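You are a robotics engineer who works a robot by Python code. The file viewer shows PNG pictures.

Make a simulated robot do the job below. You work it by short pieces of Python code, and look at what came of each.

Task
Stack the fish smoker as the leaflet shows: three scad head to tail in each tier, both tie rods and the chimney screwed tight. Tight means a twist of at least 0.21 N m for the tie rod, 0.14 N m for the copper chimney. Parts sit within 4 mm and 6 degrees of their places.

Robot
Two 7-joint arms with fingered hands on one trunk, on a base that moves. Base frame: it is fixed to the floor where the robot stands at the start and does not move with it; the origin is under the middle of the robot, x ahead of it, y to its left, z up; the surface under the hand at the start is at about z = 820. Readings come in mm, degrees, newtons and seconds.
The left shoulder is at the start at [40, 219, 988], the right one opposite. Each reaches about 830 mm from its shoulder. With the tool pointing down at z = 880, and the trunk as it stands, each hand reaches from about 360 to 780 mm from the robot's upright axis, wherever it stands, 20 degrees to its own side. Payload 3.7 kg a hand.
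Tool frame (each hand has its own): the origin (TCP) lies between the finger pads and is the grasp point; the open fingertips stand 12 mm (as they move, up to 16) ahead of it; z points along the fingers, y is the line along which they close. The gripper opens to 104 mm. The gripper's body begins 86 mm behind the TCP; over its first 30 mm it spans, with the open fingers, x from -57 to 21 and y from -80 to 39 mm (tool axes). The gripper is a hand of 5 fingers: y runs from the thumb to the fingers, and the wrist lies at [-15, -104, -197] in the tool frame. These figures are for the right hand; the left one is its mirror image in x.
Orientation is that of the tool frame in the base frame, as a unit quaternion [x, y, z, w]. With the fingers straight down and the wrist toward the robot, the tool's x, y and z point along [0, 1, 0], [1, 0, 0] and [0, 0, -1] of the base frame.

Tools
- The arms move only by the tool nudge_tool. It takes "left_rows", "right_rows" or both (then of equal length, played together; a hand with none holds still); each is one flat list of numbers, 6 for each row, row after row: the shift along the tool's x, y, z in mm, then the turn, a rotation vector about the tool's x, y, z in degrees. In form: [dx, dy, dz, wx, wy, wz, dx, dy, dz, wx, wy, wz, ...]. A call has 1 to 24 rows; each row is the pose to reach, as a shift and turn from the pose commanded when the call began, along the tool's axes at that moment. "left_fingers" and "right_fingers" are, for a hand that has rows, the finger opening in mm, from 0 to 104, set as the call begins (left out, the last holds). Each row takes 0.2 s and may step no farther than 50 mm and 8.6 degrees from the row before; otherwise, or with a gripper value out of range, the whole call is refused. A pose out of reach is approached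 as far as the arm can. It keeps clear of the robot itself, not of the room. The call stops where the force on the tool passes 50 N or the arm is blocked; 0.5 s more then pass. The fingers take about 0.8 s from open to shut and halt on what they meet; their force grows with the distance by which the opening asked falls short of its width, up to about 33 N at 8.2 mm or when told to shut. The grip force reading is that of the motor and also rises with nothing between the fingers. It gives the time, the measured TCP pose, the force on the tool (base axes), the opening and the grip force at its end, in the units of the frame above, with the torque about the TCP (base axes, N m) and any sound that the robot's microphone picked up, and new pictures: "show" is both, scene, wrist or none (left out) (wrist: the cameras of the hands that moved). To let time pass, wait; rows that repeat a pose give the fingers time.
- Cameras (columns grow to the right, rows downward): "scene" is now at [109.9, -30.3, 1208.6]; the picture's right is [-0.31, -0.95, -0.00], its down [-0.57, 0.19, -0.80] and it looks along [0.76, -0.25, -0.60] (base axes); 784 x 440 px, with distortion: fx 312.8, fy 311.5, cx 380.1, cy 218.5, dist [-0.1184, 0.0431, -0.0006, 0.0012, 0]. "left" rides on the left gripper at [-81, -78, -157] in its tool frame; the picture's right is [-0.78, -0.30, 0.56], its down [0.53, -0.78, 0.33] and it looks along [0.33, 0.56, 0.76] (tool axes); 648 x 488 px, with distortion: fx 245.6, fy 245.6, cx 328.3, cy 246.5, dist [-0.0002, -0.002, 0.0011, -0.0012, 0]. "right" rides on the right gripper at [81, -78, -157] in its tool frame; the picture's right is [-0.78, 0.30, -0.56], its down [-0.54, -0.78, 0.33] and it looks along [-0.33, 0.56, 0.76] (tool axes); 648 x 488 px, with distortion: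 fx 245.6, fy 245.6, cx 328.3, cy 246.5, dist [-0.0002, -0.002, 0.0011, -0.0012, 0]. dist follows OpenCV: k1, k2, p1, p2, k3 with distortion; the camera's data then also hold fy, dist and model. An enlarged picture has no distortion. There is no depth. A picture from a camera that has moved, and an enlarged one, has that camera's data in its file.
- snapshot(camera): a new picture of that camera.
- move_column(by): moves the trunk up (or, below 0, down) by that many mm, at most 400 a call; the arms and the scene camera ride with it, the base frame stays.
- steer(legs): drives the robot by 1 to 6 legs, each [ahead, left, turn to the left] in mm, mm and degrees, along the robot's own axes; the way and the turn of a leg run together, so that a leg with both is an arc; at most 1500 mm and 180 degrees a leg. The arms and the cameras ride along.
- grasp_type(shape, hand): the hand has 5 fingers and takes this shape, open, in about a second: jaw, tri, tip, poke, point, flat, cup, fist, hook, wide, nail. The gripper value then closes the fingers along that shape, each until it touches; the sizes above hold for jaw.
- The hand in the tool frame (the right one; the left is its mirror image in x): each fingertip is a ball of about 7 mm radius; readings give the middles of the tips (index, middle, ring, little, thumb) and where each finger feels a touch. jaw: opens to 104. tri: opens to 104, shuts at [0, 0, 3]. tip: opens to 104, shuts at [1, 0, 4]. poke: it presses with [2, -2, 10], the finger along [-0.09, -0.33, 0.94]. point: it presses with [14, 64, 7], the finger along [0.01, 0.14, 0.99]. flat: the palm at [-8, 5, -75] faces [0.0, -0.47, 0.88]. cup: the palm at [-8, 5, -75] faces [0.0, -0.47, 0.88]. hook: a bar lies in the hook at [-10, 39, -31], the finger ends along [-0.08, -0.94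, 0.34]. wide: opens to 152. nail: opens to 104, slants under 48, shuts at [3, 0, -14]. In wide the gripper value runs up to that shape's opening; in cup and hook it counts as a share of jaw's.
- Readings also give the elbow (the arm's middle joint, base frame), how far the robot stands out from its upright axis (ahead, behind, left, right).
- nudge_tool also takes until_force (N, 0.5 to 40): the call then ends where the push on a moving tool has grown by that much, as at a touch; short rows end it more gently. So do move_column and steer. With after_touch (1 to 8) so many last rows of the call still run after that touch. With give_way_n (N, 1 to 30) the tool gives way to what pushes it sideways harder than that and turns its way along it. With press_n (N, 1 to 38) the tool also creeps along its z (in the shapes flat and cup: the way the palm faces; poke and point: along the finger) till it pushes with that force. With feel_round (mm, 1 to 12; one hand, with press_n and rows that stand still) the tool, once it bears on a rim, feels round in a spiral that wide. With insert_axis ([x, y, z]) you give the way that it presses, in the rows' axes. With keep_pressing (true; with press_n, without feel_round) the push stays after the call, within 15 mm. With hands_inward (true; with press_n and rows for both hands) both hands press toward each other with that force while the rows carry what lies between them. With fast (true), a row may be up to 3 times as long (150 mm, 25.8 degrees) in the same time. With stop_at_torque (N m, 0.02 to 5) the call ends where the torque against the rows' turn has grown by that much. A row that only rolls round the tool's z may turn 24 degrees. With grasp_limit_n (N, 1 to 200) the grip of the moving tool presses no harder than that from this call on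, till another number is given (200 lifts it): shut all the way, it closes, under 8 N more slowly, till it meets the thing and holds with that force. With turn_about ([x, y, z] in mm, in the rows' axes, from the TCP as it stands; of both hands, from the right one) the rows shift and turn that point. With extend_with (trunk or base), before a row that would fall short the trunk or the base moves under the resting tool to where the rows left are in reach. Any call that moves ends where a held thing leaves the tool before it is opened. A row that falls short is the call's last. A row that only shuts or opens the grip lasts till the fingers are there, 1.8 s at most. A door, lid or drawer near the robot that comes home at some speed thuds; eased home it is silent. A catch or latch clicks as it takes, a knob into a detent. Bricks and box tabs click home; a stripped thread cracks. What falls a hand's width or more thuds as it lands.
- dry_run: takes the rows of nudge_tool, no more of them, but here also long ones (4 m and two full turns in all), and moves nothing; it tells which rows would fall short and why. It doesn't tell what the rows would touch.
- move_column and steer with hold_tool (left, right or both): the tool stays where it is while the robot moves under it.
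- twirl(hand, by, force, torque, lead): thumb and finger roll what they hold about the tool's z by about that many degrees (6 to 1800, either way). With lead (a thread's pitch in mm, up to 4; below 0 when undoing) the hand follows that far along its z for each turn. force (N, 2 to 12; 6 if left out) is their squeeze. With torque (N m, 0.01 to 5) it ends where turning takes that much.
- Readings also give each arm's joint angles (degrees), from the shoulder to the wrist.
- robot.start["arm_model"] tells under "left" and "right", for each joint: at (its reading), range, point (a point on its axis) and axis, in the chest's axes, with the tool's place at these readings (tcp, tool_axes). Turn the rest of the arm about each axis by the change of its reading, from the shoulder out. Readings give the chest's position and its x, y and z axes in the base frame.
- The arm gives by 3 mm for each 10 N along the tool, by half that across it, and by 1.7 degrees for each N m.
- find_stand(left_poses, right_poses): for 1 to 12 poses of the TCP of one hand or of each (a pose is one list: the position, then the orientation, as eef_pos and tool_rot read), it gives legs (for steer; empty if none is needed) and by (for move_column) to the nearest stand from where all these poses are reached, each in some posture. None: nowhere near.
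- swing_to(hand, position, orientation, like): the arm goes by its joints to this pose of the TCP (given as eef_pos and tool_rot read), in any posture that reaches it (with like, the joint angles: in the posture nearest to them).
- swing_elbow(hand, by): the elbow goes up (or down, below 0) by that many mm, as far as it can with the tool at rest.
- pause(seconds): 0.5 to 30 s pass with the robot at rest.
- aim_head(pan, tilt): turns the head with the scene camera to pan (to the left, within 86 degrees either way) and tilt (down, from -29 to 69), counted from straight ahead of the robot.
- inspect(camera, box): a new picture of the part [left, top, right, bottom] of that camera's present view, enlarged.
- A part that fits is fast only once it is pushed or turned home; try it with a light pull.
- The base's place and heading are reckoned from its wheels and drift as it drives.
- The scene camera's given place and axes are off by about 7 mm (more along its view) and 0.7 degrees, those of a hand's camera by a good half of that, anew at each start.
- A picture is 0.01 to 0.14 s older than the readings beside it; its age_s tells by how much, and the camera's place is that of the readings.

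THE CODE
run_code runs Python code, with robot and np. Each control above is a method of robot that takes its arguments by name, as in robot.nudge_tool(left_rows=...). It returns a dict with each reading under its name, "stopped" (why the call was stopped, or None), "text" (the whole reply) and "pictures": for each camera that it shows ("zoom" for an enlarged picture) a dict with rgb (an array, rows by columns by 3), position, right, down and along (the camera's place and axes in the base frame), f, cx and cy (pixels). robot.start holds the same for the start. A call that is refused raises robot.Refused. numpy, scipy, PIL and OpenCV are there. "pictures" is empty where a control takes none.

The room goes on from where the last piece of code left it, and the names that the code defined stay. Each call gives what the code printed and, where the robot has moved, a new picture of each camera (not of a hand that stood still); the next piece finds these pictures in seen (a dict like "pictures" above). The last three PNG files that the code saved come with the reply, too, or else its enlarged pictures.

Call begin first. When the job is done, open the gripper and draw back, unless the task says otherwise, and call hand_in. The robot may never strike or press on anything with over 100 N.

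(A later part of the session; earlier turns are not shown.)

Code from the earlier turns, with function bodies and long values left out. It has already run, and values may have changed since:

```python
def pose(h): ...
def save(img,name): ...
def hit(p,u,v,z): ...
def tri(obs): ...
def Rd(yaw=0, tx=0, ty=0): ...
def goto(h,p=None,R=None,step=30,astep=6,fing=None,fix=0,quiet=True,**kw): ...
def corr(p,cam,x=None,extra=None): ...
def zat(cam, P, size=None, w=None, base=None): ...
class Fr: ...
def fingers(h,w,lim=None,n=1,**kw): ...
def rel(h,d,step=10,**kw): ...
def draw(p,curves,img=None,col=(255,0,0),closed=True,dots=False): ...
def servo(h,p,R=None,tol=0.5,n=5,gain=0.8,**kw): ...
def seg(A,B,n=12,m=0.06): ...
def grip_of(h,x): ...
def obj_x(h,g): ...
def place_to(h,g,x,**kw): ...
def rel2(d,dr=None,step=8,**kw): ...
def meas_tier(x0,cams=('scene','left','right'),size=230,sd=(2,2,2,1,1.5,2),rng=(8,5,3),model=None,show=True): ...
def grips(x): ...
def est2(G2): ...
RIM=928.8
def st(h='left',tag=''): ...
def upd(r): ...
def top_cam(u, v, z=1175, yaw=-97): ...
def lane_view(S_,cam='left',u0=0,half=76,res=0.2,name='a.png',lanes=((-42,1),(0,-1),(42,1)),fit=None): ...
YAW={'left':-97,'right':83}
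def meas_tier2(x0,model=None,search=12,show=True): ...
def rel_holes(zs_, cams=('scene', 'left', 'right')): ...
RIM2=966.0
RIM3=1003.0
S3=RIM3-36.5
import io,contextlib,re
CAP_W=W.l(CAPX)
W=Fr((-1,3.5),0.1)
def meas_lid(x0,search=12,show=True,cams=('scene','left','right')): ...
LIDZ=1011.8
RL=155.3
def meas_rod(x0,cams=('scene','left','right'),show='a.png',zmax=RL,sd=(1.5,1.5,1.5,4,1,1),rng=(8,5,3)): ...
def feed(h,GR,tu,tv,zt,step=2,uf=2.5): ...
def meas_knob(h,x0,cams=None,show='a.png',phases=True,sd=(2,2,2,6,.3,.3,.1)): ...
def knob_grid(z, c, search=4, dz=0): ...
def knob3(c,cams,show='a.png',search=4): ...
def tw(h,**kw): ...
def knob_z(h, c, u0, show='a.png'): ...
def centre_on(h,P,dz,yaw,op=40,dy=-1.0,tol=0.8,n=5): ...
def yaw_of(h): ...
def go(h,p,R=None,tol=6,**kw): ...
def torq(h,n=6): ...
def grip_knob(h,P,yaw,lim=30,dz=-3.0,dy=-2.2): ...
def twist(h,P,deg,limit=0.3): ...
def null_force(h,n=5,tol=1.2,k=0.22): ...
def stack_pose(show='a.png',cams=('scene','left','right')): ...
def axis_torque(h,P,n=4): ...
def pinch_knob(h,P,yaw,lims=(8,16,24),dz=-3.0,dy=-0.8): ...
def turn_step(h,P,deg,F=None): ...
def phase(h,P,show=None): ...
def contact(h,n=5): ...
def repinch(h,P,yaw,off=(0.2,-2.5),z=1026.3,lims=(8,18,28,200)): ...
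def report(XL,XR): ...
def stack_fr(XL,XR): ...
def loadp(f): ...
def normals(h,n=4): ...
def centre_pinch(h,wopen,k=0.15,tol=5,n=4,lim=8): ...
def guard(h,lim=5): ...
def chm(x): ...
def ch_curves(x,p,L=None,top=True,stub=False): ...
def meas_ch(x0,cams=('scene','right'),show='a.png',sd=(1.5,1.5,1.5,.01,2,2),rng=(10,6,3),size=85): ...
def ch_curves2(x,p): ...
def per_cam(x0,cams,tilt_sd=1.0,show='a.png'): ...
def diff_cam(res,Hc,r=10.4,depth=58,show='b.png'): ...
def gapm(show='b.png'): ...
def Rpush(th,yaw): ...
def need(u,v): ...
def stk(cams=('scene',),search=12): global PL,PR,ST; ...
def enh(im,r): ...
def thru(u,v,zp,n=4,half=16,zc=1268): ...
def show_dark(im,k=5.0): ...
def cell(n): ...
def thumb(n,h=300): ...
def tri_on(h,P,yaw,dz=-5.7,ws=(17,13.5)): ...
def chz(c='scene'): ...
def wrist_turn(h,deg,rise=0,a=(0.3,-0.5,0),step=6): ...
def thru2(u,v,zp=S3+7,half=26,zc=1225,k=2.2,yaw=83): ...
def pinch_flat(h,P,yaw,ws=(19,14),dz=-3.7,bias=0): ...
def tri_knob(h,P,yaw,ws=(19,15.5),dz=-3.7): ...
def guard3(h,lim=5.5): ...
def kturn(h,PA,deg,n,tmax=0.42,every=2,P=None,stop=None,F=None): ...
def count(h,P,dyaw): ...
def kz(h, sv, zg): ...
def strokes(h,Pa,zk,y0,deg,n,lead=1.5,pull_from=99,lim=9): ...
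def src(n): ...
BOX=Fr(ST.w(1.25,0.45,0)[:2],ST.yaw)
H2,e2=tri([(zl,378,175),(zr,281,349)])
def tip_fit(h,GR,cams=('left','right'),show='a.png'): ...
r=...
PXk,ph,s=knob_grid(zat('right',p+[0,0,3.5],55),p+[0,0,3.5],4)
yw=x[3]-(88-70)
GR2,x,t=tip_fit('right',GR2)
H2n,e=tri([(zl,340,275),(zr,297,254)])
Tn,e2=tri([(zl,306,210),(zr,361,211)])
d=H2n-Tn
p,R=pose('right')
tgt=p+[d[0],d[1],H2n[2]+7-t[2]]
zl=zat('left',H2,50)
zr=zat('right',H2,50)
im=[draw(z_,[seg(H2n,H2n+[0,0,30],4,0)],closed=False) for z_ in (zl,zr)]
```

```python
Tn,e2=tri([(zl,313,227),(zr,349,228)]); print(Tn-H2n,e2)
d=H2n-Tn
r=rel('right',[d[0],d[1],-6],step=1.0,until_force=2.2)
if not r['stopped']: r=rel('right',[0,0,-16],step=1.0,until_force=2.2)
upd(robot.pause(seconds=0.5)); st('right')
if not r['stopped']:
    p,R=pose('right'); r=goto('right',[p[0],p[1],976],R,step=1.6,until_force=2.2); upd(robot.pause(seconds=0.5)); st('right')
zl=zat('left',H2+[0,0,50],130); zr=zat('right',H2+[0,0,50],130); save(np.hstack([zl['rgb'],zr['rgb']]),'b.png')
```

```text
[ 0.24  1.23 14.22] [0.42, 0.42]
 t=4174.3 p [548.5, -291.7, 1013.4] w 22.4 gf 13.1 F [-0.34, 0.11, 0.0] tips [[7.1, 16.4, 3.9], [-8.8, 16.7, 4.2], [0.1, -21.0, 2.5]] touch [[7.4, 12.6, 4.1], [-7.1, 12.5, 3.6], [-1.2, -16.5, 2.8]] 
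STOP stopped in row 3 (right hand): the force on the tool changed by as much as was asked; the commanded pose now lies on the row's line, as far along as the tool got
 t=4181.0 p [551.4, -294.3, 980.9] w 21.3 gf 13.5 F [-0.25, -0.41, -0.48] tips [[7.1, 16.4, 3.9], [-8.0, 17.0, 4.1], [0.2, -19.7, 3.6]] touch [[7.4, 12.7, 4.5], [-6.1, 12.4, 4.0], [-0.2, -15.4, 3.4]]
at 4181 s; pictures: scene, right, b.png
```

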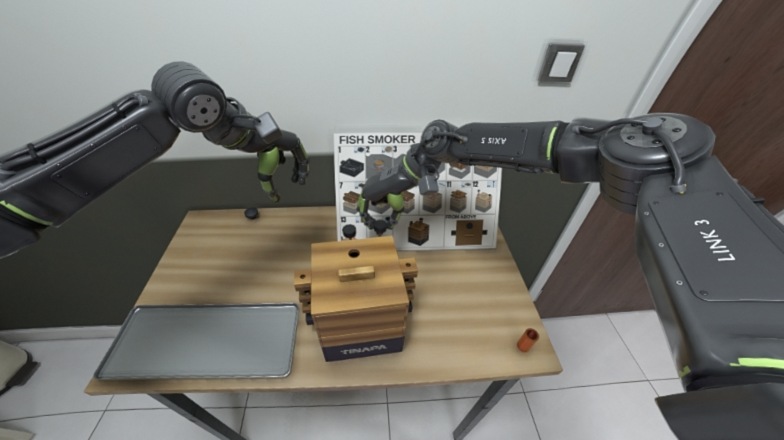

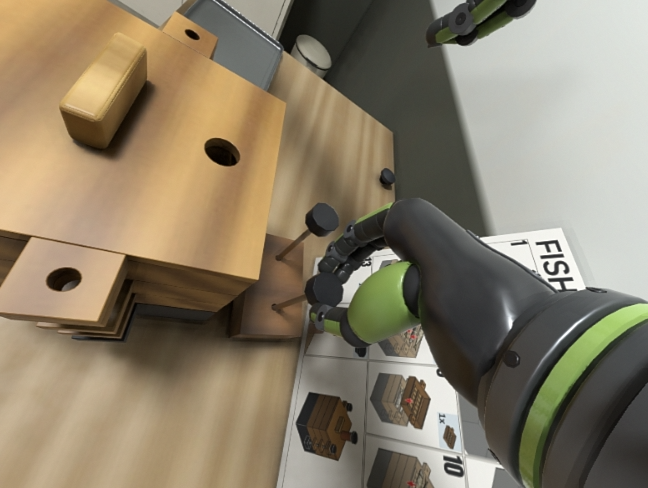

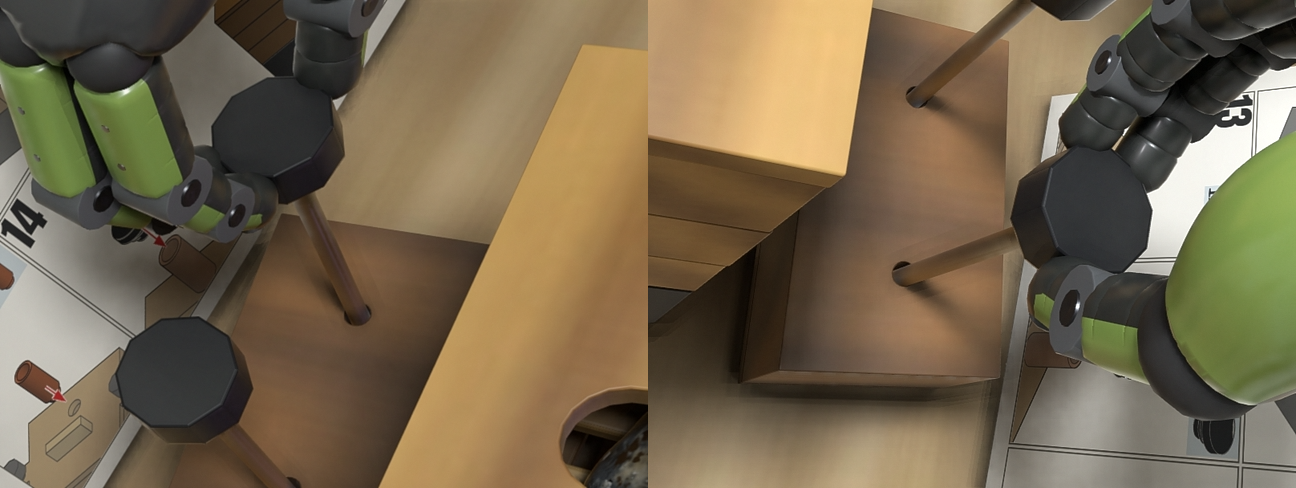

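```python
rel('right',[-1,1,-2],step=0.7,until_force=2); fingers('right',40,lim=200); rel('right',[0,0,35],step=5,until_force=3); rel('right',[0,0,90],step=15)
goto('right',BOX.w(30,-210,1100),Rd(83)); YAW['right']=83
goto('left',BOX.w(-14,40,1110),Rd(BOX.yaw),fing=36); YAW['left']=BOX.yaw; upd(robot.pause(seconds=0.5))
x=meas_lid([*BOX.w(-1,-0.4,LIDZ),BOX.yaw,0,0],search=6); print(x)
XLID=x.copy()
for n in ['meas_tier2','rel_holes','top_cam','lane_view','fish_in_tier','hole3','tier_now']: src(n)
```

```text
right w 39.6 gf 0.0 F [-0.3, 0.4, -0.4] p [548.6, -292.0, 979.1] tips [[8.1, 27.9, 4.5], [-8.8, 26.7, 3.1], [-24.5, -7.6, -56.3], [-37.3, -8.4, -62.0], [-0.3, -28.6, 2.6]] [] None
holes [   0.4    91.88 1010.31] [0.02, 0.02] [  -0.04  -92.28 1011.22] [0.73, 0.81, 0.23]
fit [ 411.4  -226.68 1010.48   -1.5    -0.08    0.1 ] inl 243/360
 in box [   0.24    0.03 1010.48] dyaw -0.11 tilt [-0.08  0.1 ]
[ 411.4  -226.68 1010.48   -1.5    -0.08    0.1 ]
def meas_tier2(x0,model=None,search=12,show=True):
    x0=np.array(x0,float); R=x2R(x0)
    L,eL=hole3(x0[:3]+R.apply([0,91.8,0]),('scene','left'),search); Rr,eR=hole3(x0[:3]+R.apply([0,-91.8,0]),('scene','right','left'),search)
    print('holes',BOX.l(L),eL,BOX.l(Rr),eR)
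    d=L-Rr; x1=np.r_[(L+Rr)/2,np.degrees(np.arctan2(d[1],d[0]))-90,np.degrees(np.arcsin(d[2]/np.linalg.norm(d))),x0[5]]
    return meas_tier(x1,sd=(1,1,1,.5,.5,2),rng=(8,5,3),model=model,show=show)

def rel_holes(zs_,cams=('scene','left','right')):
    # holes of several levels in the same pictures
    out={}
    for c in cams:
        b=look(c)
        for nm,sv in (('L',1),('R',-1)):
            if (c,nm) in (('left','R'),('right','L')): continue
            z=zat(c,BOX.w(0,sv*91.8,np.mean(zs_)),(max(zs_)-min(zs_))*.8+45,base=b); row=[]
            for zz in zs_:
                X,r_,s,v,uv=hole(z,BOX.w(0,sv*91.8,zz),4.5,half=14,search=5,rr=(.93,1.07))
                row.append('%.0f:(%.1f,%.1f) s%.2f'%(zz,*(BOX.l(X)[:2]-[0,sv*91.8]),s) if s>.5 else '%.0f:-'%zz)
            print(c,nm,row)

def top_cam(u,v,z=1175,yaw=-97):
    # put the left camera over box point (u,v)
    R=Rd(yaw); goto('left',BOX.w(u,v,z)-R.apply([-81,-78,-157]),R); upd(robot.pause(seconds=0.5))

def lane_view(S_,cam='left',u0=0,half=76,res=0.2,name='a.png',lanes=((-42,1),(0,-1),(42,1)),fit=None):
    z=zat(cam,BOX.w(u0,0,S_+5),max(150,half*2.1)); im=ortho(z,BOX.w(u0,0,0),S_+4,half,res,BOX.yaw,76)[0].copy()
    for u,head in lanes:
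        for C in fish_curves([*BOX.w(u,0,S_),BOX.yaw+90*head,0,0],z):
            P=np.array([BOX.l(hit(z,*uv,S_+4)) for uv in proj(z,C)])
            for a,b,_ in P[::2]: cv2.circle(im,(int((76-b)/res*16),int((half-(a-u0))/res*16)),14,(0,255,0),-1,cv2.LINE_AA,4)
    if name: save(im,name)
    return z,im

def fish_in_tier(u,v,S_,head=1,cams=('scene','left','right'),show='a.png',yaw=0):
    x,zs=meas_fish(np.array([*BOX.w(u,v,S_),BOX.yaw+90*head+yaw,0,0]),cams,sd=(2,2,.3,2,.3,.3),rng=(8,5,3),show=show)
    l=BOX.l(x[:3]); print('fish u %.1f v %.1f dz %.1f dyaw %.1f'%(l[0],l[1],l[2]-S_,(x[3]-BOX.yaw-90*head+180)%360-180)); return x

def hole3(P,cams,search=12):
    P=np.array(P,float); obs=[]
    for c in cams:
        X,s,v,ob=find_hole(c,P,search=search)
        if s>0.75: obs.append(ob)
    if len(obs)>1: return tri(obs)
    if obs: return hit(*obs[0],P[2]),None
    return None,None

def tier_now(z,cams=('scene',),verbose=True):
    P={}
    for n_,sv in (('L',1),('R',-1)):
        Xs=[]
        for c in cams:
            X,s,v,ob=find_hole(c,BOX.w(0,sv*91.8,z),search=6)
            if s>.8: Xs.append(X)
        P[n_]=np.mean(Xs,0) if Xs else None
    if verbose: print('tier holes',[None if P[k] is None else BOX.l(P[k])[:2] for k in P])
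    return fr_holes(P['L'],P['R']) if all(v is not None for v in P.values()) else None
at 4195 s; pictures: scene, right, left, a.png
```

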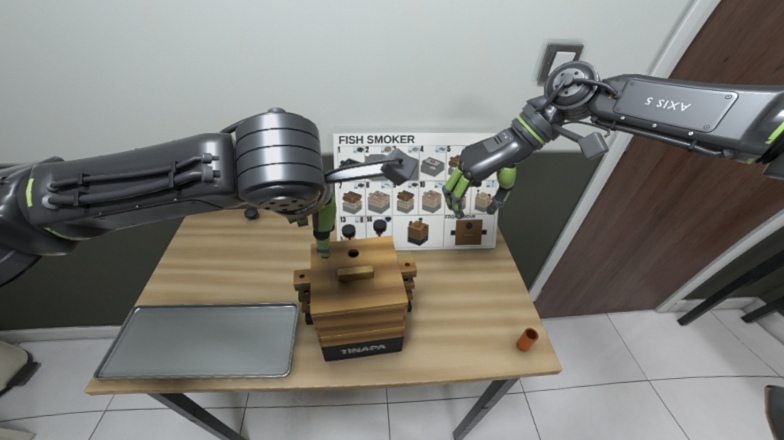

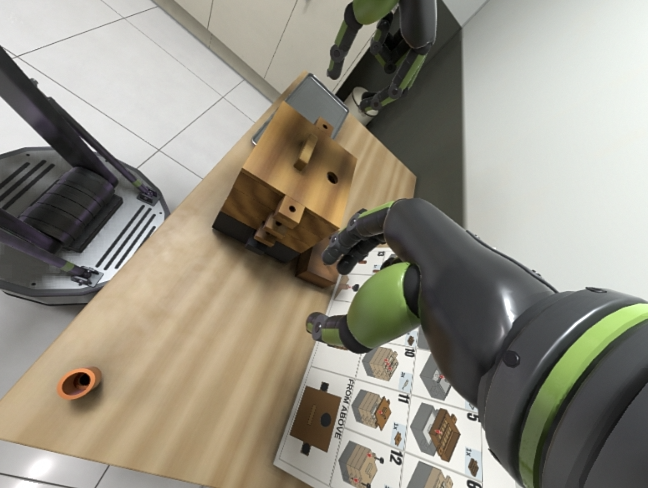

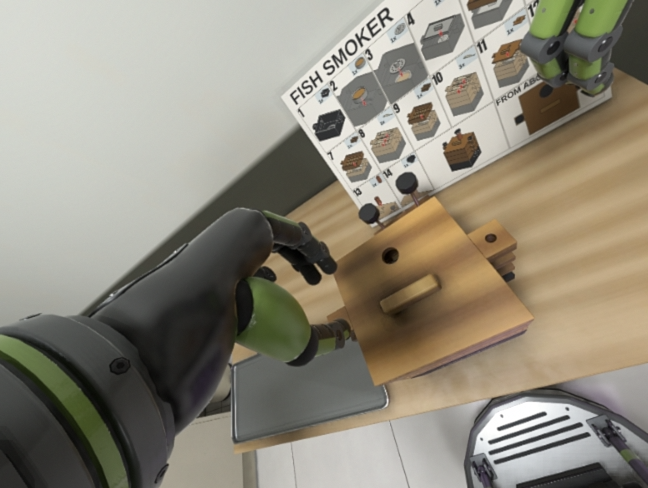

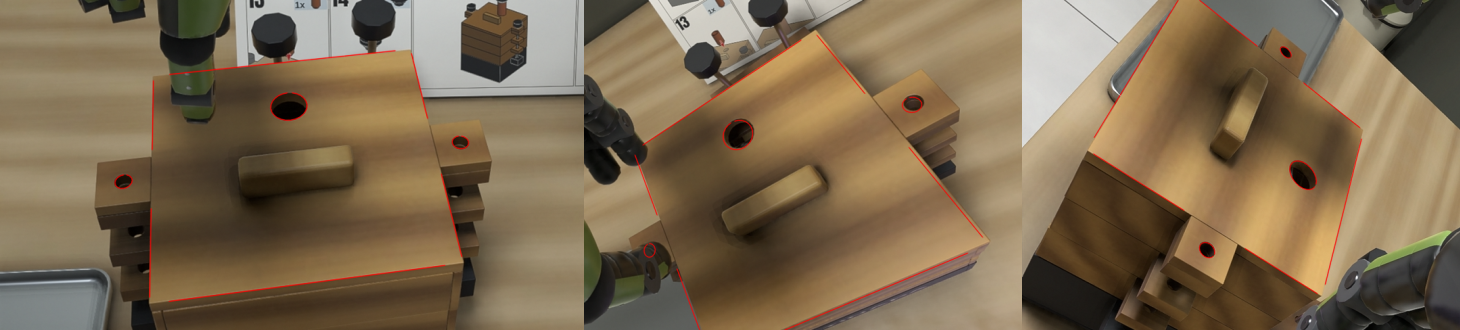

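```python
LF=Fr(XLID[:2],XLID[3]); R=Rd(LF.yaw)
goto('left',LF.w(-13.9,0,1090),R,fing=36)
goto('left',LF.w(-13.9,0,1056),R,step=8,until_force=3)
servo('left',LF.w(-13.9,0,1048),R,tol=0.8,n=4,until_force=3)
r=goto('left',LF.w(-13.9,0,1027),R,step=3,until_force=3); assert not r['stopped']
servo('left',LF.w(-13.9,0,1026.3),R,tol=0.7,n=5,until_force=3)
upd(robot.nudge_tool(left_rows=[0.]*6*4,left_fingers=0,grasp_limit_n=6)); ok,F=guard3('left')
if np.linalg.norm(F)>2.5: null_force('left',n=3,tol=2)
upd(robot.nudge_tool(left_rows=[0.]*6*3,left_fingers=0,grasp_limit_n=20)); ok,F=guard3('left')
GL=grip_of('left',np.array([*LF.c[:2],1011.2,LF.yaw,0,0]))
r=rel('left',[0,0,8],step=0.8,until_force=6); st(); r=rel('left',[0,0,24],step=1.5,until_force=4); upd(robot.pause(seconds=0.5)); st()
x=meas_lid(obj_x('left',GL)+[0,0,0,0,0,3],cams=('scene','right'))
```

```text
left at [ 394.2 -225.4 1090.3] err [-3.31  0.92  0.3 ] ang 0.36 q [92.1, 13.7, -82.0, 112.1, 58.0, -99.9, 91.5] F [-0.4, 0.3, 0.7]
left at [ 399.8 -227.1 1052.6] err [ 2.29 -0.78 -3.4 ] ang 0.04 q [88.3, 13.9, -85.5, 112.2, 52.7, -97.4, 92.5] F [-0.6, 0.9, -0.2]
left at [ 397.3 -228.5 1046. ] err [-0.55 -2.25 -2.  ] ang 0.03 q [88.4, 13.9, -86.6, 112.4, 52.5, -96.7, 93.4] F [0.4, 0.5, 0.1]
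left servo n=3 err [-0.01  1.72  1.  ] ang 0.04
left servo n=4 err [-0.21 -0.98  0.3 ] ang 0.04
  F tool [-0.7 -0.2  0.2] Tz -0.01 [ 397.3 -227.1 1026.4] w 11.0 gf 6.1 [[-8.0, 12.2], [8.4, 11.8], [-0.1, -14.1]] [True, True, True]
  F tool [-0.2 -0.4  0.4] Tz 0.05 [ 397.3 -226.9 1026.4] w 8.9 gf 19.8 [[-8.6, 10.8], [8.4, 10.2], [-0.4, -12.6]] [True, True, True]
 t=4212.2 p [395.1, -226.5, 1033.9] w 8.7 gf 19.7 F [0.3, 0.2, -1.7] tips [[-8.6, 10.8, 4.0], [9.2, 11.0, 3.7], [-0.4, -12.6, 3.4]] touch [[-9.5, 7.2, 4.6], [9.0, 6.9, 2.7], [0.1, -8.0, 2.6]] 
 t=4216.8 p [396.1, -226.6, 1057.9] w 8.5 gf 19.1 F [0.63, 0.12, -1.16] tips [[-8.6, 10.8, 4.0], [9.2, 11.0, 3.7], [-0.4, -12.1, 1.3]] touch [[-9.1, 6.7, 4.4], [9.4, 7.4, 4.0], [-0.1, -7.2, 3.0]] 
holes [   0.04   89.72 1042.33] None [  -1.55  -92.72 1043.11] None
fit [ 410.63 -226.69 1041.58   -1.88   -0.19    2.58] inl 175/240
 in box [  -0.53   -0.   1041.58] dyaw -0.49 tilt [-0.19  2.58]
at 4217 s; pictures: scene, left, a.png
```

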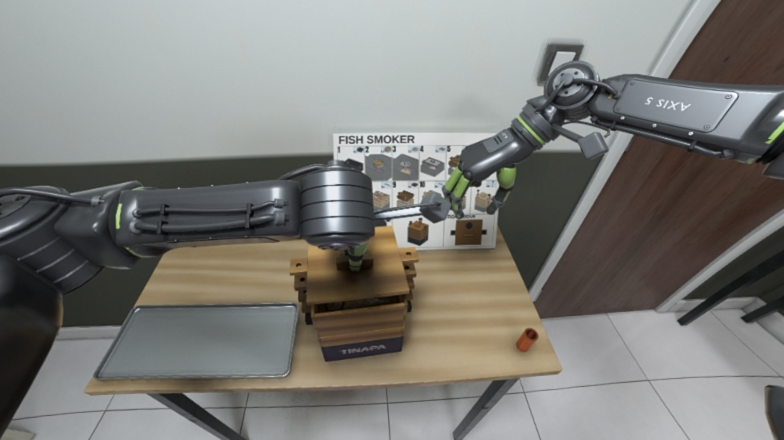

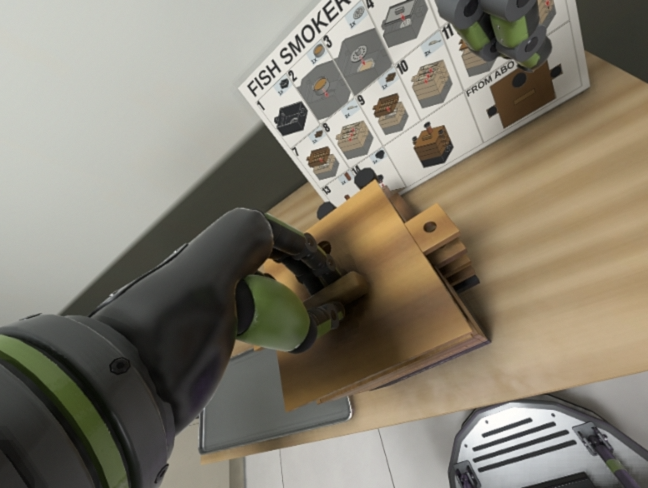

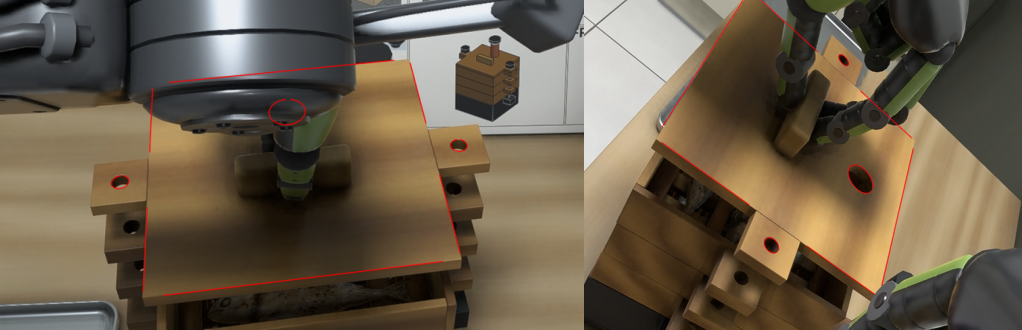

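```python
GL=grip_of('left',x)
sb=corr(seen['scene'],'scene')
for nm,uv in (('tray',(134,306)),('tray',(298,304)),('tray',(290,377)),('tray',(94,378))): print(nm,hit(sb,*uv,832))
for uv in ((188,210),(86,393),(561,373),(251,215)): print('table',hit(sb,*uv,822))
print(W.w(CAP_W))
place_to('left',GL,[*BOX.w(0,0,1065),BOX.yaw,0,2.5],step=6)
place_to('left',GL,[470,-20,1065,BOX.yaw,0,2.5],step=12); st()
print(robot.dry_run(left_rows=[float(v) for v in np.r_[pose('left')[1].inv().apply(np.array([620,-20,850])-pose('left')[0]),0,0,0]])['text'][:600])
```

```text
tray [525.13 287.44 832.  ]
tray [476.38 -96.1  832.  ]
tray [315.04 -80.54 832.  ]
tray [366.21 302.09 832.  ]
table [874.97 257.03 822.  ]
table [344.25 311.15 822.  ]
table [ 228.51 -603.37  822.  ]
table [815.97  51.03 822.  ]
[797.42  42.37 849.99]
left at [ 452.8  -16.2 1083. ] err [-2.64  3.89  1.7 ] ang 0.25 q [88.8, 50.8, -79.7, 118.2, 59.7, -83.0, 65.9] F [0.2, 0.1, -1.4]
 t=4223.1 p [452.8, -16.2, 1083.0] w 8.6 gf 20.0 F [0.2, 0.1, -1.4] tips [[-8.6, 10.8, 4.0], [9.2, 11.0, 3.7], [0.1, -12.4, 2.3]] touch [[-9.4, 6.8, 3.8], [9.5, 7.4, 2.3], [-0.6, -7.5, 3.2]] 
every row is in reach
left fingertips at the last pose, as now bent (base frame): [[633.0, -30.0, 846.0], [633.0, -12.0, 846.0], [617.0, 5.0, 916.0], [616.0, 17.0, 921.0], [610.0, -20.0, 847.0]]
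at 4223 s; pictures: scene, left
```

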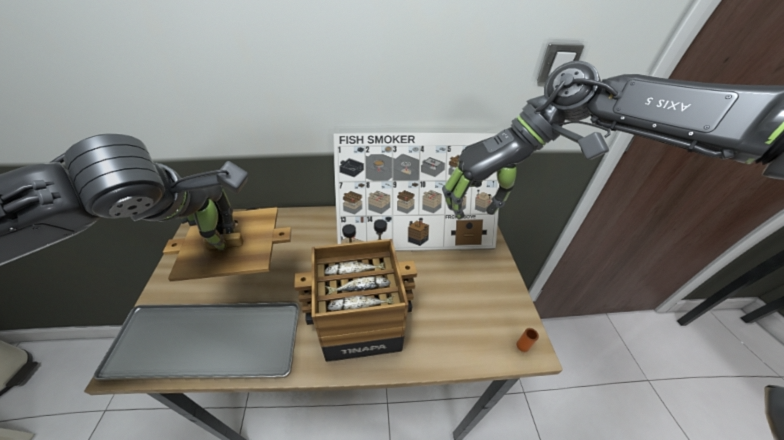

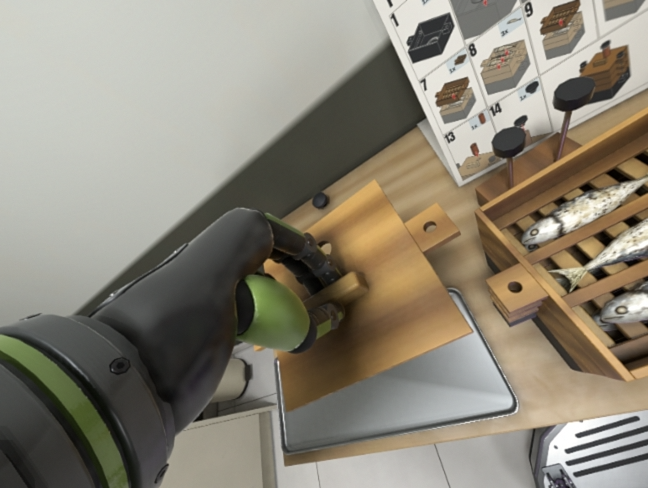

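```python
place_to('left',GL,[630,0,980,BOX.yaw,0,1.5],step=12); place_to('left',GL,[635,0,856,BOX.yaw,0,0],step=10,until_force=4); st()
r=rel('left',[0,0,-26],step=1.5,until_force=3.5); upd(robot.pause(seconds=0.5)); st(); XL_T=obj_x('left',GL); print(XL_T)
fingers('left',36,lim=200); PLID_T=pose('left'); rel('left',[0,0,30],step=5,until_force=3); rel('left',[0,0,100],step=20)
goto('left',[480,-20,1110],Rd(-50)); YAW['left']=-50
top_cam(0,0,z=1240,yaw=-91); YAW['left']=-91
z,im=lane_view(S3,'left',name='a.png',res=0.16)
```

```text
t=4233.2 p [619.4, -0.5, 872.3] w 9.1 gf 19.9 F [0.5, 0.3, -2.2] tips [[-8.6, 10.8, 4.0], [9.2, 11.0, 3.7], [0.1, -12.4, 2.3]] touch [[-9.0, 6.0, 3.0], [9.0, 6.4, 3.2], [0.1, -6.6, 3.6]] 
STOP stopped in row 20 (left hand): the force on the tool changed by as much as was asked; the commanded pose now lies on the row's line, as far along as the tool got
 t=4238.4 p [618.8, -0.9, 852.1] w 8.8 gf 20.1 F [0.11, -0.51, -1.29] tips [[-9.0, 9.7, 2.8], [7.5, 11.1, 2.4], [0.3, -12.6, 2.0]] touch [[-9.0, 6.4, 2.9], [7.1, 7.0, 2.6], [0.1, -8.8, 2.8]] 
[634.06  -0.97 836.45  -1.4   -0.47  -0.02]
left w 37.6 gf 0.1 F [0.3, -0.2, -0.1] p [619.1, -0.6, 851.9] tips [[-9.0, 24.9, 3.6], [8.3, 24.4, 4.0], [25.1, -7.2, -55.3], [35.7, -7.9, -61.8], [0.1, -26.0, 2.9]] [] None
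at 4250 s; pictures: scene, left, a.png
```

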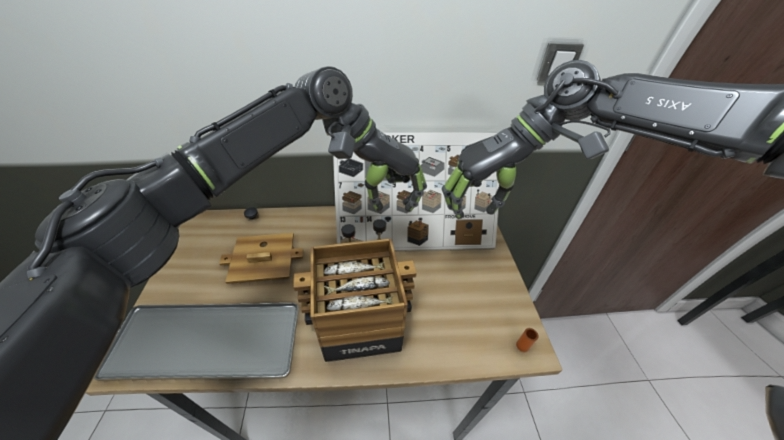

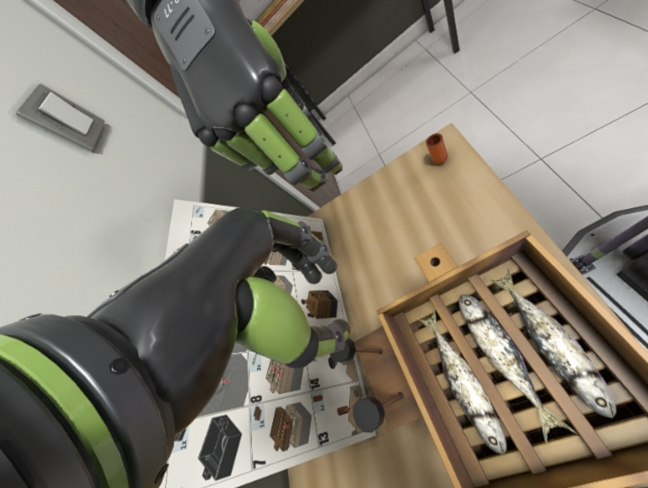

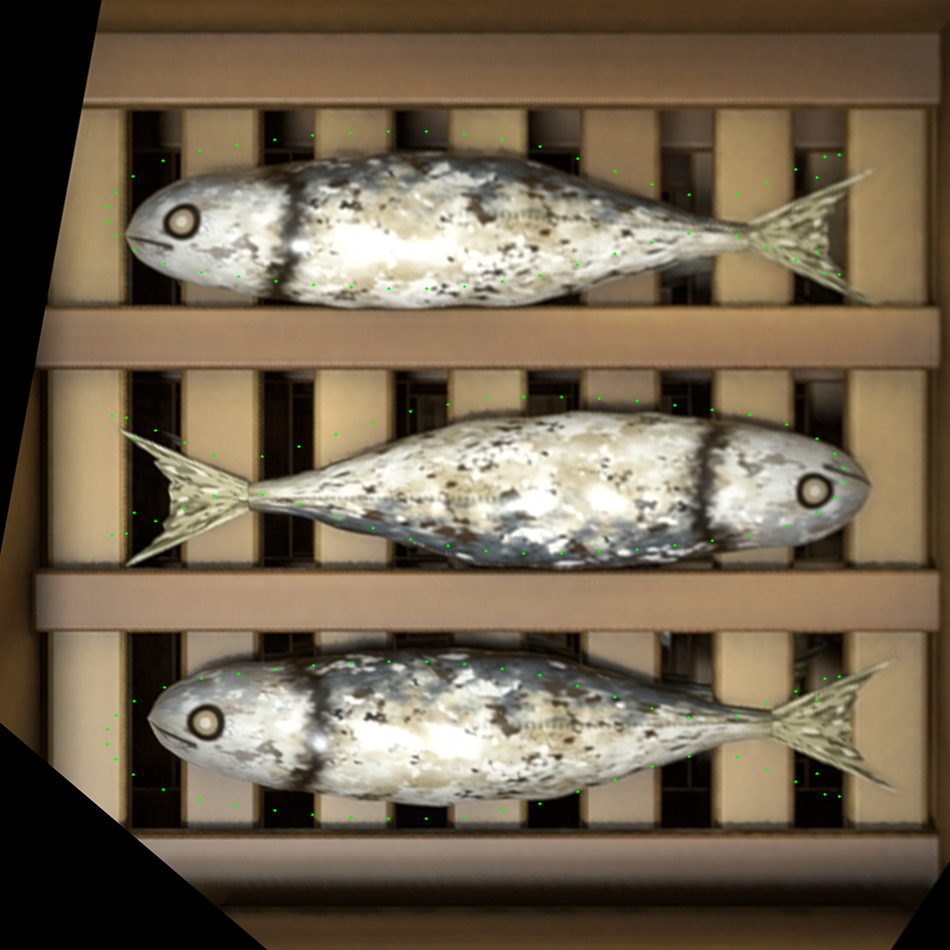

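```python
goto('left',BOX.w(10,150,1100),Rd(BOX.yaw-90),fing=48); goto('right',BOX.w(0,-150,1100),Rd(BOX.yaw+90),fing=48); upd(robot.pause(seconds=0.5))
YAW['left']=BOX.yaw-90; YAW['right']=BOX.yaw+90
for uv in ((396,250),(497,248),(500,222),(561,373),(528,347)): print(uv,hit(sb,*uv,822))
x,zs=meas_tier2([*BOX.w(0,0,RIM3),BOX.yaw,0,0],search=6); X3=x.copy()
rel_holes([RIM3,RIM2,RIM,891.5])
p,R=pose('right'); print(robot.dry_run(right_rows=[float(v) for v in np.r_[R.inv().apply(np.array([429,-569,1040])-p),0,0,5.5,R.inv().apply(np.array([429,-569,860])-p),0,0,5.5]])['text'][:400])
z=zat('scene',[400,50,830],260); save(z['rgb'],'b.png')
```

```text
left at [ 424.1  -74.  1099.2] err [-0.69  2.99 -0.8 ] ang 0.11 q [84.1, 43.3, -69.1, 94.5, 110.8, -78.7, -40.6] F [0.1, -0.2, 0.9]
(396, 250) [ 607.37 -349.27  822.  ]
(497, 248) [ 566.42 -619.81  822.  ]
(500, 222) [ 661.11 -674.7   822.  ]
(561, 373) [ 228.51 -603.37  822.  ]
(528, 347) [ 292.66 -564.06  822.  ]
holes [  -0.14   91.52 1003.31] [0.78, 0.78] [  -0.47  -91.64 1003.48] [0.7, 0.23, 0.91]
fit [ 410.33 -226.53 1003.15   -1.29    0.13    0.31] inl 325/696
 in box [  -0.84    0.15 1003.15] dyaw 0.10 tilt [0.13 0.31]
scene L ['1003:(-0.8,0.1) s1.00', '966:(-0.2,0.4) s0.60', '929:(-1.9,0.4) s0.59', '892:-']
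scene R ['1003:(-1.0,0.3) s1.00', '966:(-0.1,0.2) s0.64', '929:-', '892:-']
left L ['1003:(0.7,-1.1) s1.00', '966:(-2.1,-0.3) s0.51', '929:(-2.8,1.5) s0.50', '892:-']
right R ['1003:(-0.6,0.4) s0.99', '966:-', '929:-', '892:-']
every row is in reach
right fingertips at the last pose, as now bent (base frame): [[425.0, -537.0, 858.0], [442.0, -539.0, 858.0], [453.0, -578.0, 917.0], [465.0, -581.0, 924.0], [426.0, -600.0, 859.0]]
at 4255 s; pictures: scene, right, left, a.png, b.png
```

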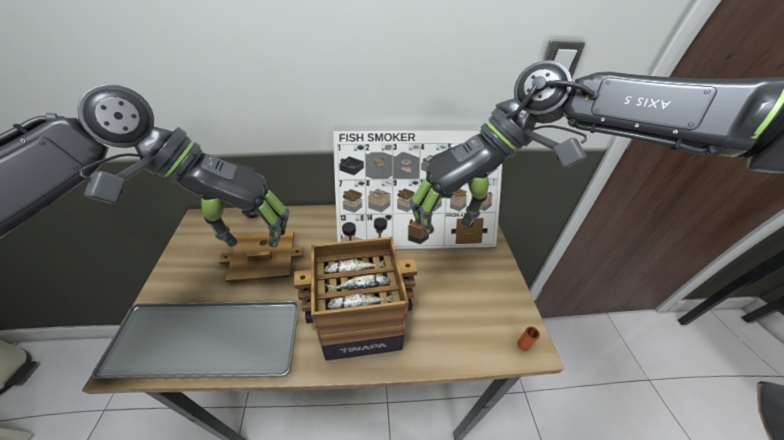

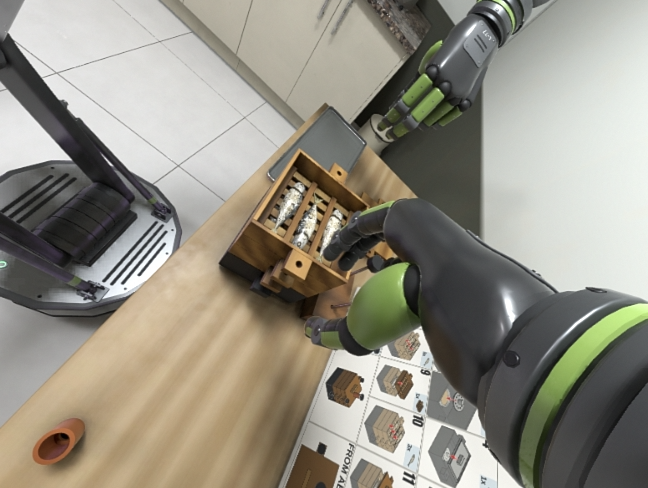

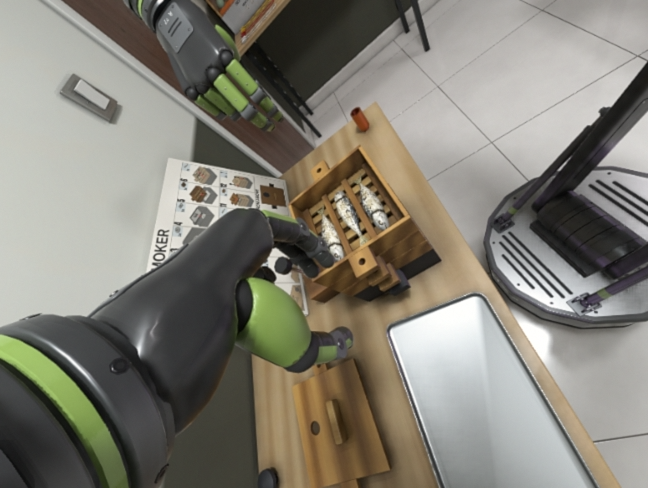

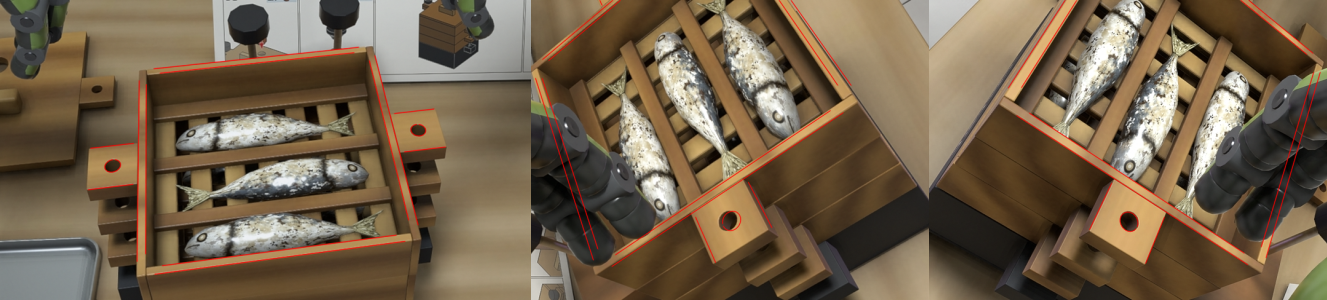

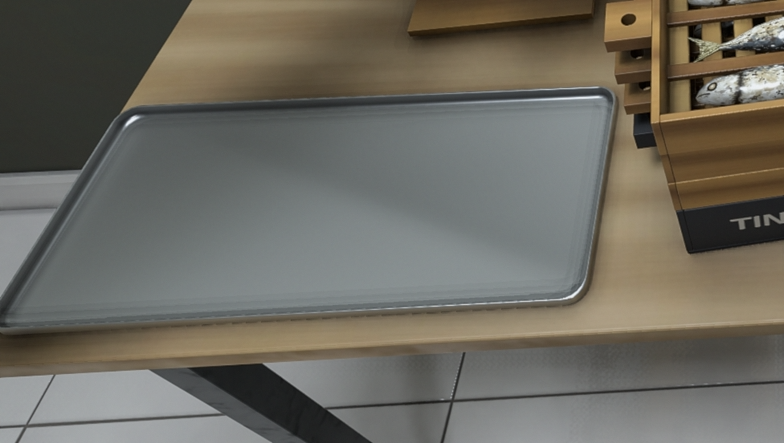

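```python
def lug_grip(h,F,zt,lim=16,op=48):
    sv=1 if h=='left' else -1; R=Rd(F.yaw-90*sv)
    goto(h,F.w(0,sv*89.5,zt+50),R,fing=op,step=15)
    goto(h,F.w(0,sv*89.5,zt+20),R,step=8,until_force=3)
    with contextlib.redirect_stdout(io.StringIO()): servo(h,F.w(0,sv*89.5,zt+16),R,tol=0.9,n=3,until_force=3)
    r=goto(h,F.w(0,sv*89.5,zt-2.5),R,step=3,until_force=2.5)
    if r['stopped']: st(h); raise RuntimeError('touch')
    servo(h,F.w(0,sv*89.5,zt-2.8),R,tol=0.8,n=4,until_force=3)
    upd(robot.nudge_tool(**{h+'_rows':[0.]*6*3,h+'_fingers':0},grasp_limit_n=5)); ok,F_=guard3(h)
    if np.linalg.norm(F_)>2.5: null_force(h,n=3,tol=2)
    upd(robot.nudge_tool(**{h+'_rows':[0.]*6*2,h+'_fingers':0},grasp_limit_n=lim)); guard3(h); YAW[h]=F.yaw-90*sv
F3=Fr(X3[:2],X3[3])
lug_grip('right',F3,1003.0); lug_grip('left',F3,1003.0)
G2=grips(np.r_[X3[:2],1003,X3[3],0,0])
r=rel2([0,0,9],step=0.8,until_force=6); st('left'); st('right')
if not r['stopped']: r=rel2([0,0,26],step=2.5,until_force=4); upd(robot.pause(seconds=0.5)); st('left'); st('right')
x,zs=meas_tier2(est2(G2),search=8); G2=grips(x)
```

```text
right at [ 408.6 -314.9 1056.3] err [0.27 1.11 3.3 ] ang 0.43 q [115.4, 45.5, -120.4, 101.6, -44.3, 49.2, 125.9] F [0.8, -0.8, 1.1]
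right servo n=2 err [-0.13  0.41  0.1 ] ang 0.23
  F tool [-1.2 -0.1  0. ] Tz -0.01 [ 408.3 -315.7 1000.1] w 29.5 gf 5.0 [[8.8, 22.1], [-7.5, 20.7], [0.3, -24.2]] [True, True, True]
  F tool [ 0.2 -0.3 -0.3] Tz 0.01 [ 408.1 -315.5 1000. ] w 27.8 gf 16.2 [[8.0, 20.5], [-7.9, 21.3], [0.4, -22.9]] [True, True, True]
left at [ 414.1 -137.9 1056.2] err [ 1.76 -0.85  3.2 ] ang 0.53 q [80.1, 36.8, -71.8, 97.6, 103.5, -71.3, -34.1] F [0.6, 0.6, 0.4]
left servo n=3 err [1.86 0.45 0.3 ] ang 0.21
  F tool [-0.2  1.3 -0.8] Tz 0.00 [ 414.1 -136.7 1000.6] w 30.1 gf 5.0 [[-8.9, 23.1], [8.9, 23.5], [0.4, -21.8]] [True, True, True]
  F tool [-0.2  1.1  0. ] Tz -0.04 [ 414.  -136.6 1000.2] w 30.1 gf 16.4 [[-9.1, 22.8], [8.9, 21.7], [-0.5, -20.5]] [True, True, True]
 t=4286.7 p [413.6, -137.7, 1007.7] w 29.8 gf 15.8 F [-0.2, -0.6, -0.8] tips [[-7.5, 21.6, 3.5], [8.9, 21.7, 3.6], [-0.2, -21.2, 3.1]] touch [[-7.8, 17.9, 3.8], [8.4, 18.4, 3.3], [0.4, -15.5, 2.6]] 
 t=4286.7 p [407.7, -315.8, 1008.6] w 26.7 gf 15.6 F [0.1, 0.2, -1.3] tips [[9.5, 21.0, 4.8], [-8.8, 21.1, 4.1], [0.4, -22.9, 3.0]] touch [[9.4, 16.0, 4.1], [-9.3, 15.4, 4.2], [-0.4, -18.0, 2.9]] 
 t=4290.3 p [413.8, -137.6, 1034.6] w 29.7 gf 16.1 F [-0.48, -0.66, -0.78] tips [[-7.5, 21.6, 3.5], [8.9, 21.7, 3.6], [-0.2, -21.2, 3.1]] touch [[-7.9, 18.4, 4.2], [8.7, 17.3, 4.0], [-0.2, -16.3, 3.9]] 
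 t=4290.3 p [408.3, -316.8, 1034.6] w 27.1 gf 16.1 F [0.16, 0.26, -1.07] tips [[8.0, 21.0, 4.0], [-8.8, 21.1, 4.1], [-0.6, -22.6, 3.2]] touch [[8.3, 16.7, 4.1], [-9.8, 15.8, 3.1], [0.6, -16.0, 2.5]] 
holes [  -0.62   91.36 1037.64] [0.44, 0.44] [  -1.96  -91.61 1038.9 ] [0.27, 0.27]
fit [ 410.27 -226.65 1037.94   -1.82   -0.31    0.63] inl 271/696
 in box [  -0.9     0.03 1037.94] dyaw -0.44 tilt [-0.31  0.63]
at 4290 s; pictures: scene, right, left, a.png
```

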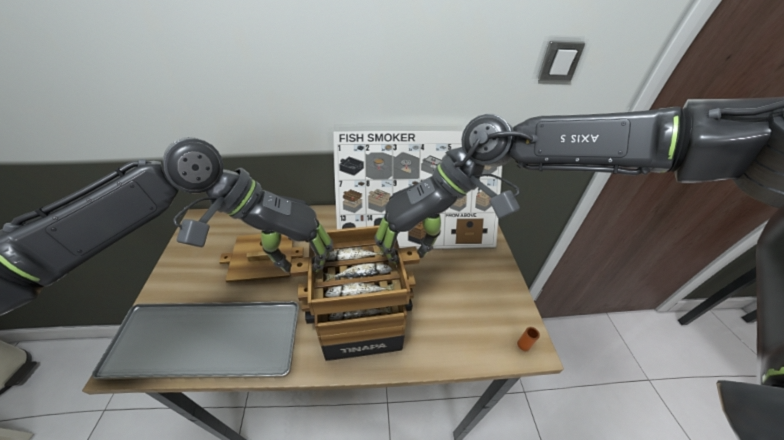

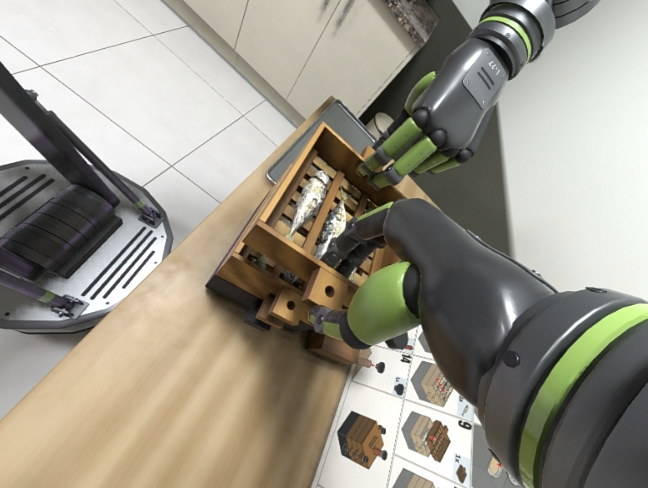

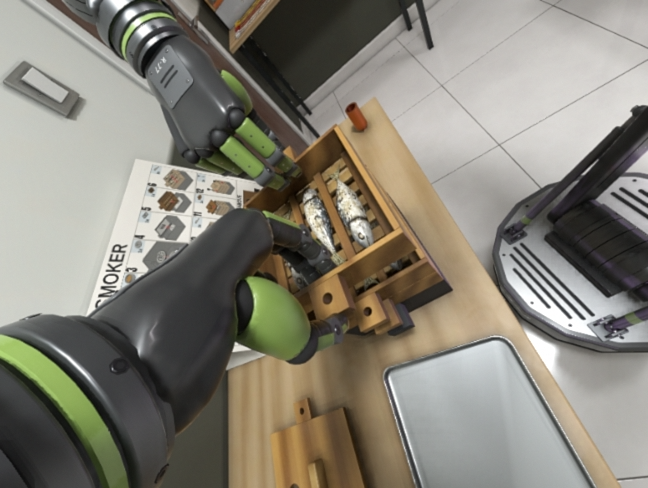

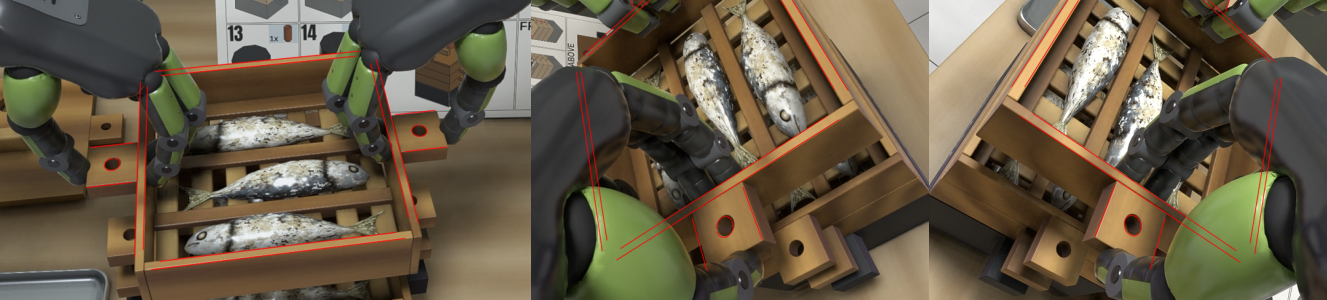

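```python
upd(robot.nudge_tool(right_rows=[0.]*6*3,right_fingers=0,grasp_limit_n=26)); st('right')
upd(robot.nudge_tool(left_rows=[0.]*6*2,left_fingers=33,grasp_limit_n=200)); fingers('left',48); st('right')
rel('left',[0,0,30],step=8,until_force=3); rel('left',[0,20,50],step=15)
x0=obj_x('right',G2['right']); x0[4]-=3; x0[2]-=4
x,zs=meas_tier2(x0,search=16); st('right')
```

```text
t=4291.0 p [408.3, -316.7, 1034.5] w 25.0 gf 26.0 F [0.22, 0.58, -1.19] tips [[8.3, 20.7, 3.5], [-8.8, 21.1, 4.1], [-0.6, -22.6, 3.2]] touch [[8.7, 15.4, 4.3], [-8.9, 15.4, 4.1], [-0.1, -18.6, 2.5]] 
left w 48.5 gf 0.1 F [0.8, 0.4, -0.2] p [413.3, -137.3, 1035.0] tips [[-7.5, 30.5, 3.6], [7.8, 30.5, 3.6], [25.3, -6.5, -56.7], [36.7, -7.7, -62.6], [-0.5, -32.4, 3.4]] [] None
 t=4292.6 p [408.2, -317.0, 1034.2] w 24.3 gf 26.2 F [-0.03, -0.12, -1.88] tips [[8.3, 20.7, 3.5], [-9.0, 20.6, 5.1], [-0.8, -22.0, 3.1]] touch [[9.1, 16.7, 3.0], [-8.4, 16.9, 5.1], [-1.4, -17.0, 2.6]] 
left at [ 412.1 -136.8 1061.8] err [-1.2  0.5 -3.2] ang 0.00 q [81.3, 37.0, -72.4, 97.8, 104.5, -71.4, -33.2] F [0.3, -0.1, 0.5]
holes [  -4.07   90.93 1030.66] [0.37, 0.37] [  -1.83  -91.65 1038.27] [0.01, 0.01]
fit [ 408.3  -227.01 1034.33   -0.68   -2.36    2.21] inl 284/696
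 in box [  -2.86   -0.38 1034.33] dyaw 0.70 tilt [-2.36  2.21]
 t=4295.8 p [408.3, -316.9, 1034.2] w 24.3 gf 25.6 F [0.0, 0.1, -2.2] tips [[8.3, 20.7, 3.5], [-9.0, 20.6, 5.1], [0.0, -22.4, 2.6]] touch [[8.5, 17.3, 3.1], [-8.8, 16.5, 4.3], [-0.4, -17.0, 3.2]]
at 4296 s; pictures: scene, left, a.png
```

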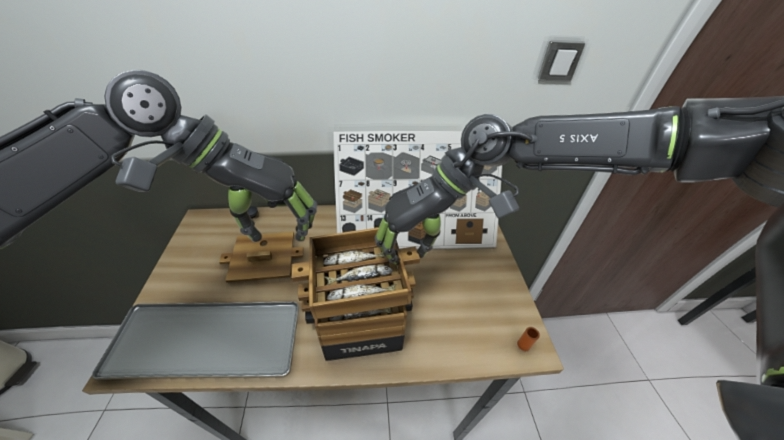

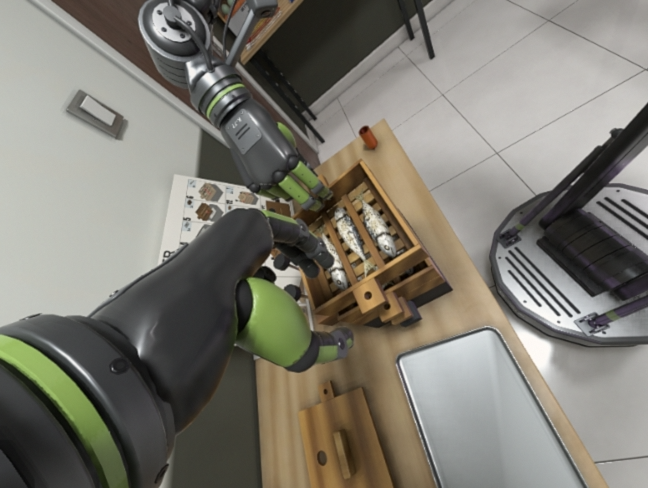

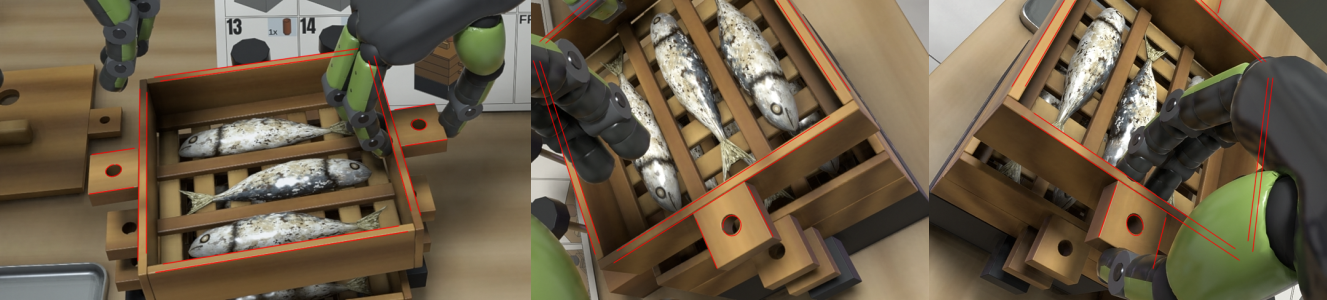

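```python
GT=grip_of('right',x)
place_to('right',GT,[408,-240,1050,-1,0,0],step=5,astep=1)
place_to('right',GT,[425,-490,1050,-5,0,0],step=12); st('right')
place_to('right',GT,[450,-495,890,-7,0,0],step=10,until_force=4); upd(robot.pause(seconds=0.5)); st('right')
upd(robot.aim_head(pan=-25,tilt=48))
goto('left',BOX.w(20,-40,1090),Rd(-91)); upd(robot.pause(seconds=0.5))
x,zs=meas_tier(obj_x('right',GT),sd=(2,2,2,1.5,1.5,2),rng=(10,6,3)); GT=grip_of('right',x); print(x)
```

```text
t=4302.5 p [419.8, -580.2, 1045.3] w 24.0 gf 26.8 F [-0.2, 0.0, -1.6] tips [[8.3, 20.7, 3.5], [-8.4, 21.2, 5.0], [0.4, -21.4, 3.0]] touch [[9.4, 16.2, 3.6], [-8.0, 17.5, 3.9], [1.2, -17.3, 2.8]] 
 t=4310.6 p [439.3, -583.9, 887.0] w 24.4 gf 26.5 F [0.19, 0.07, -2.09] tips [[8.4, 20.8, 4.5], [-7.0, 20.9, 4.3], [0.4, -21.4, 3.0]] touch [[8.1, 16.8, 3.0], [-7.2, 17.4, 4.2], [-0.2, -17.6, 3.0]] 
left at [ 429.1 -264.  1089.9] err [-1.1   3.17 -0.1 ] ang 0.19 q [87.3, 16.0, -75.1, 83.7, 101.0, -69.7, -25.6] F [0.1, 0.1, 0.0]
fit [ 449.96 -494.61  889.54   -7.92   -0.56    0.37] inl 220/696
 in box [  45.25 -266.9   889.54] dyaw -6.54 tilt [-0.56  0.37]
[ 449.96 -494.61  889.54   -7.92   -0.56    0.37]
at 4315 s; pictures: scene, right, left, a.png
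```

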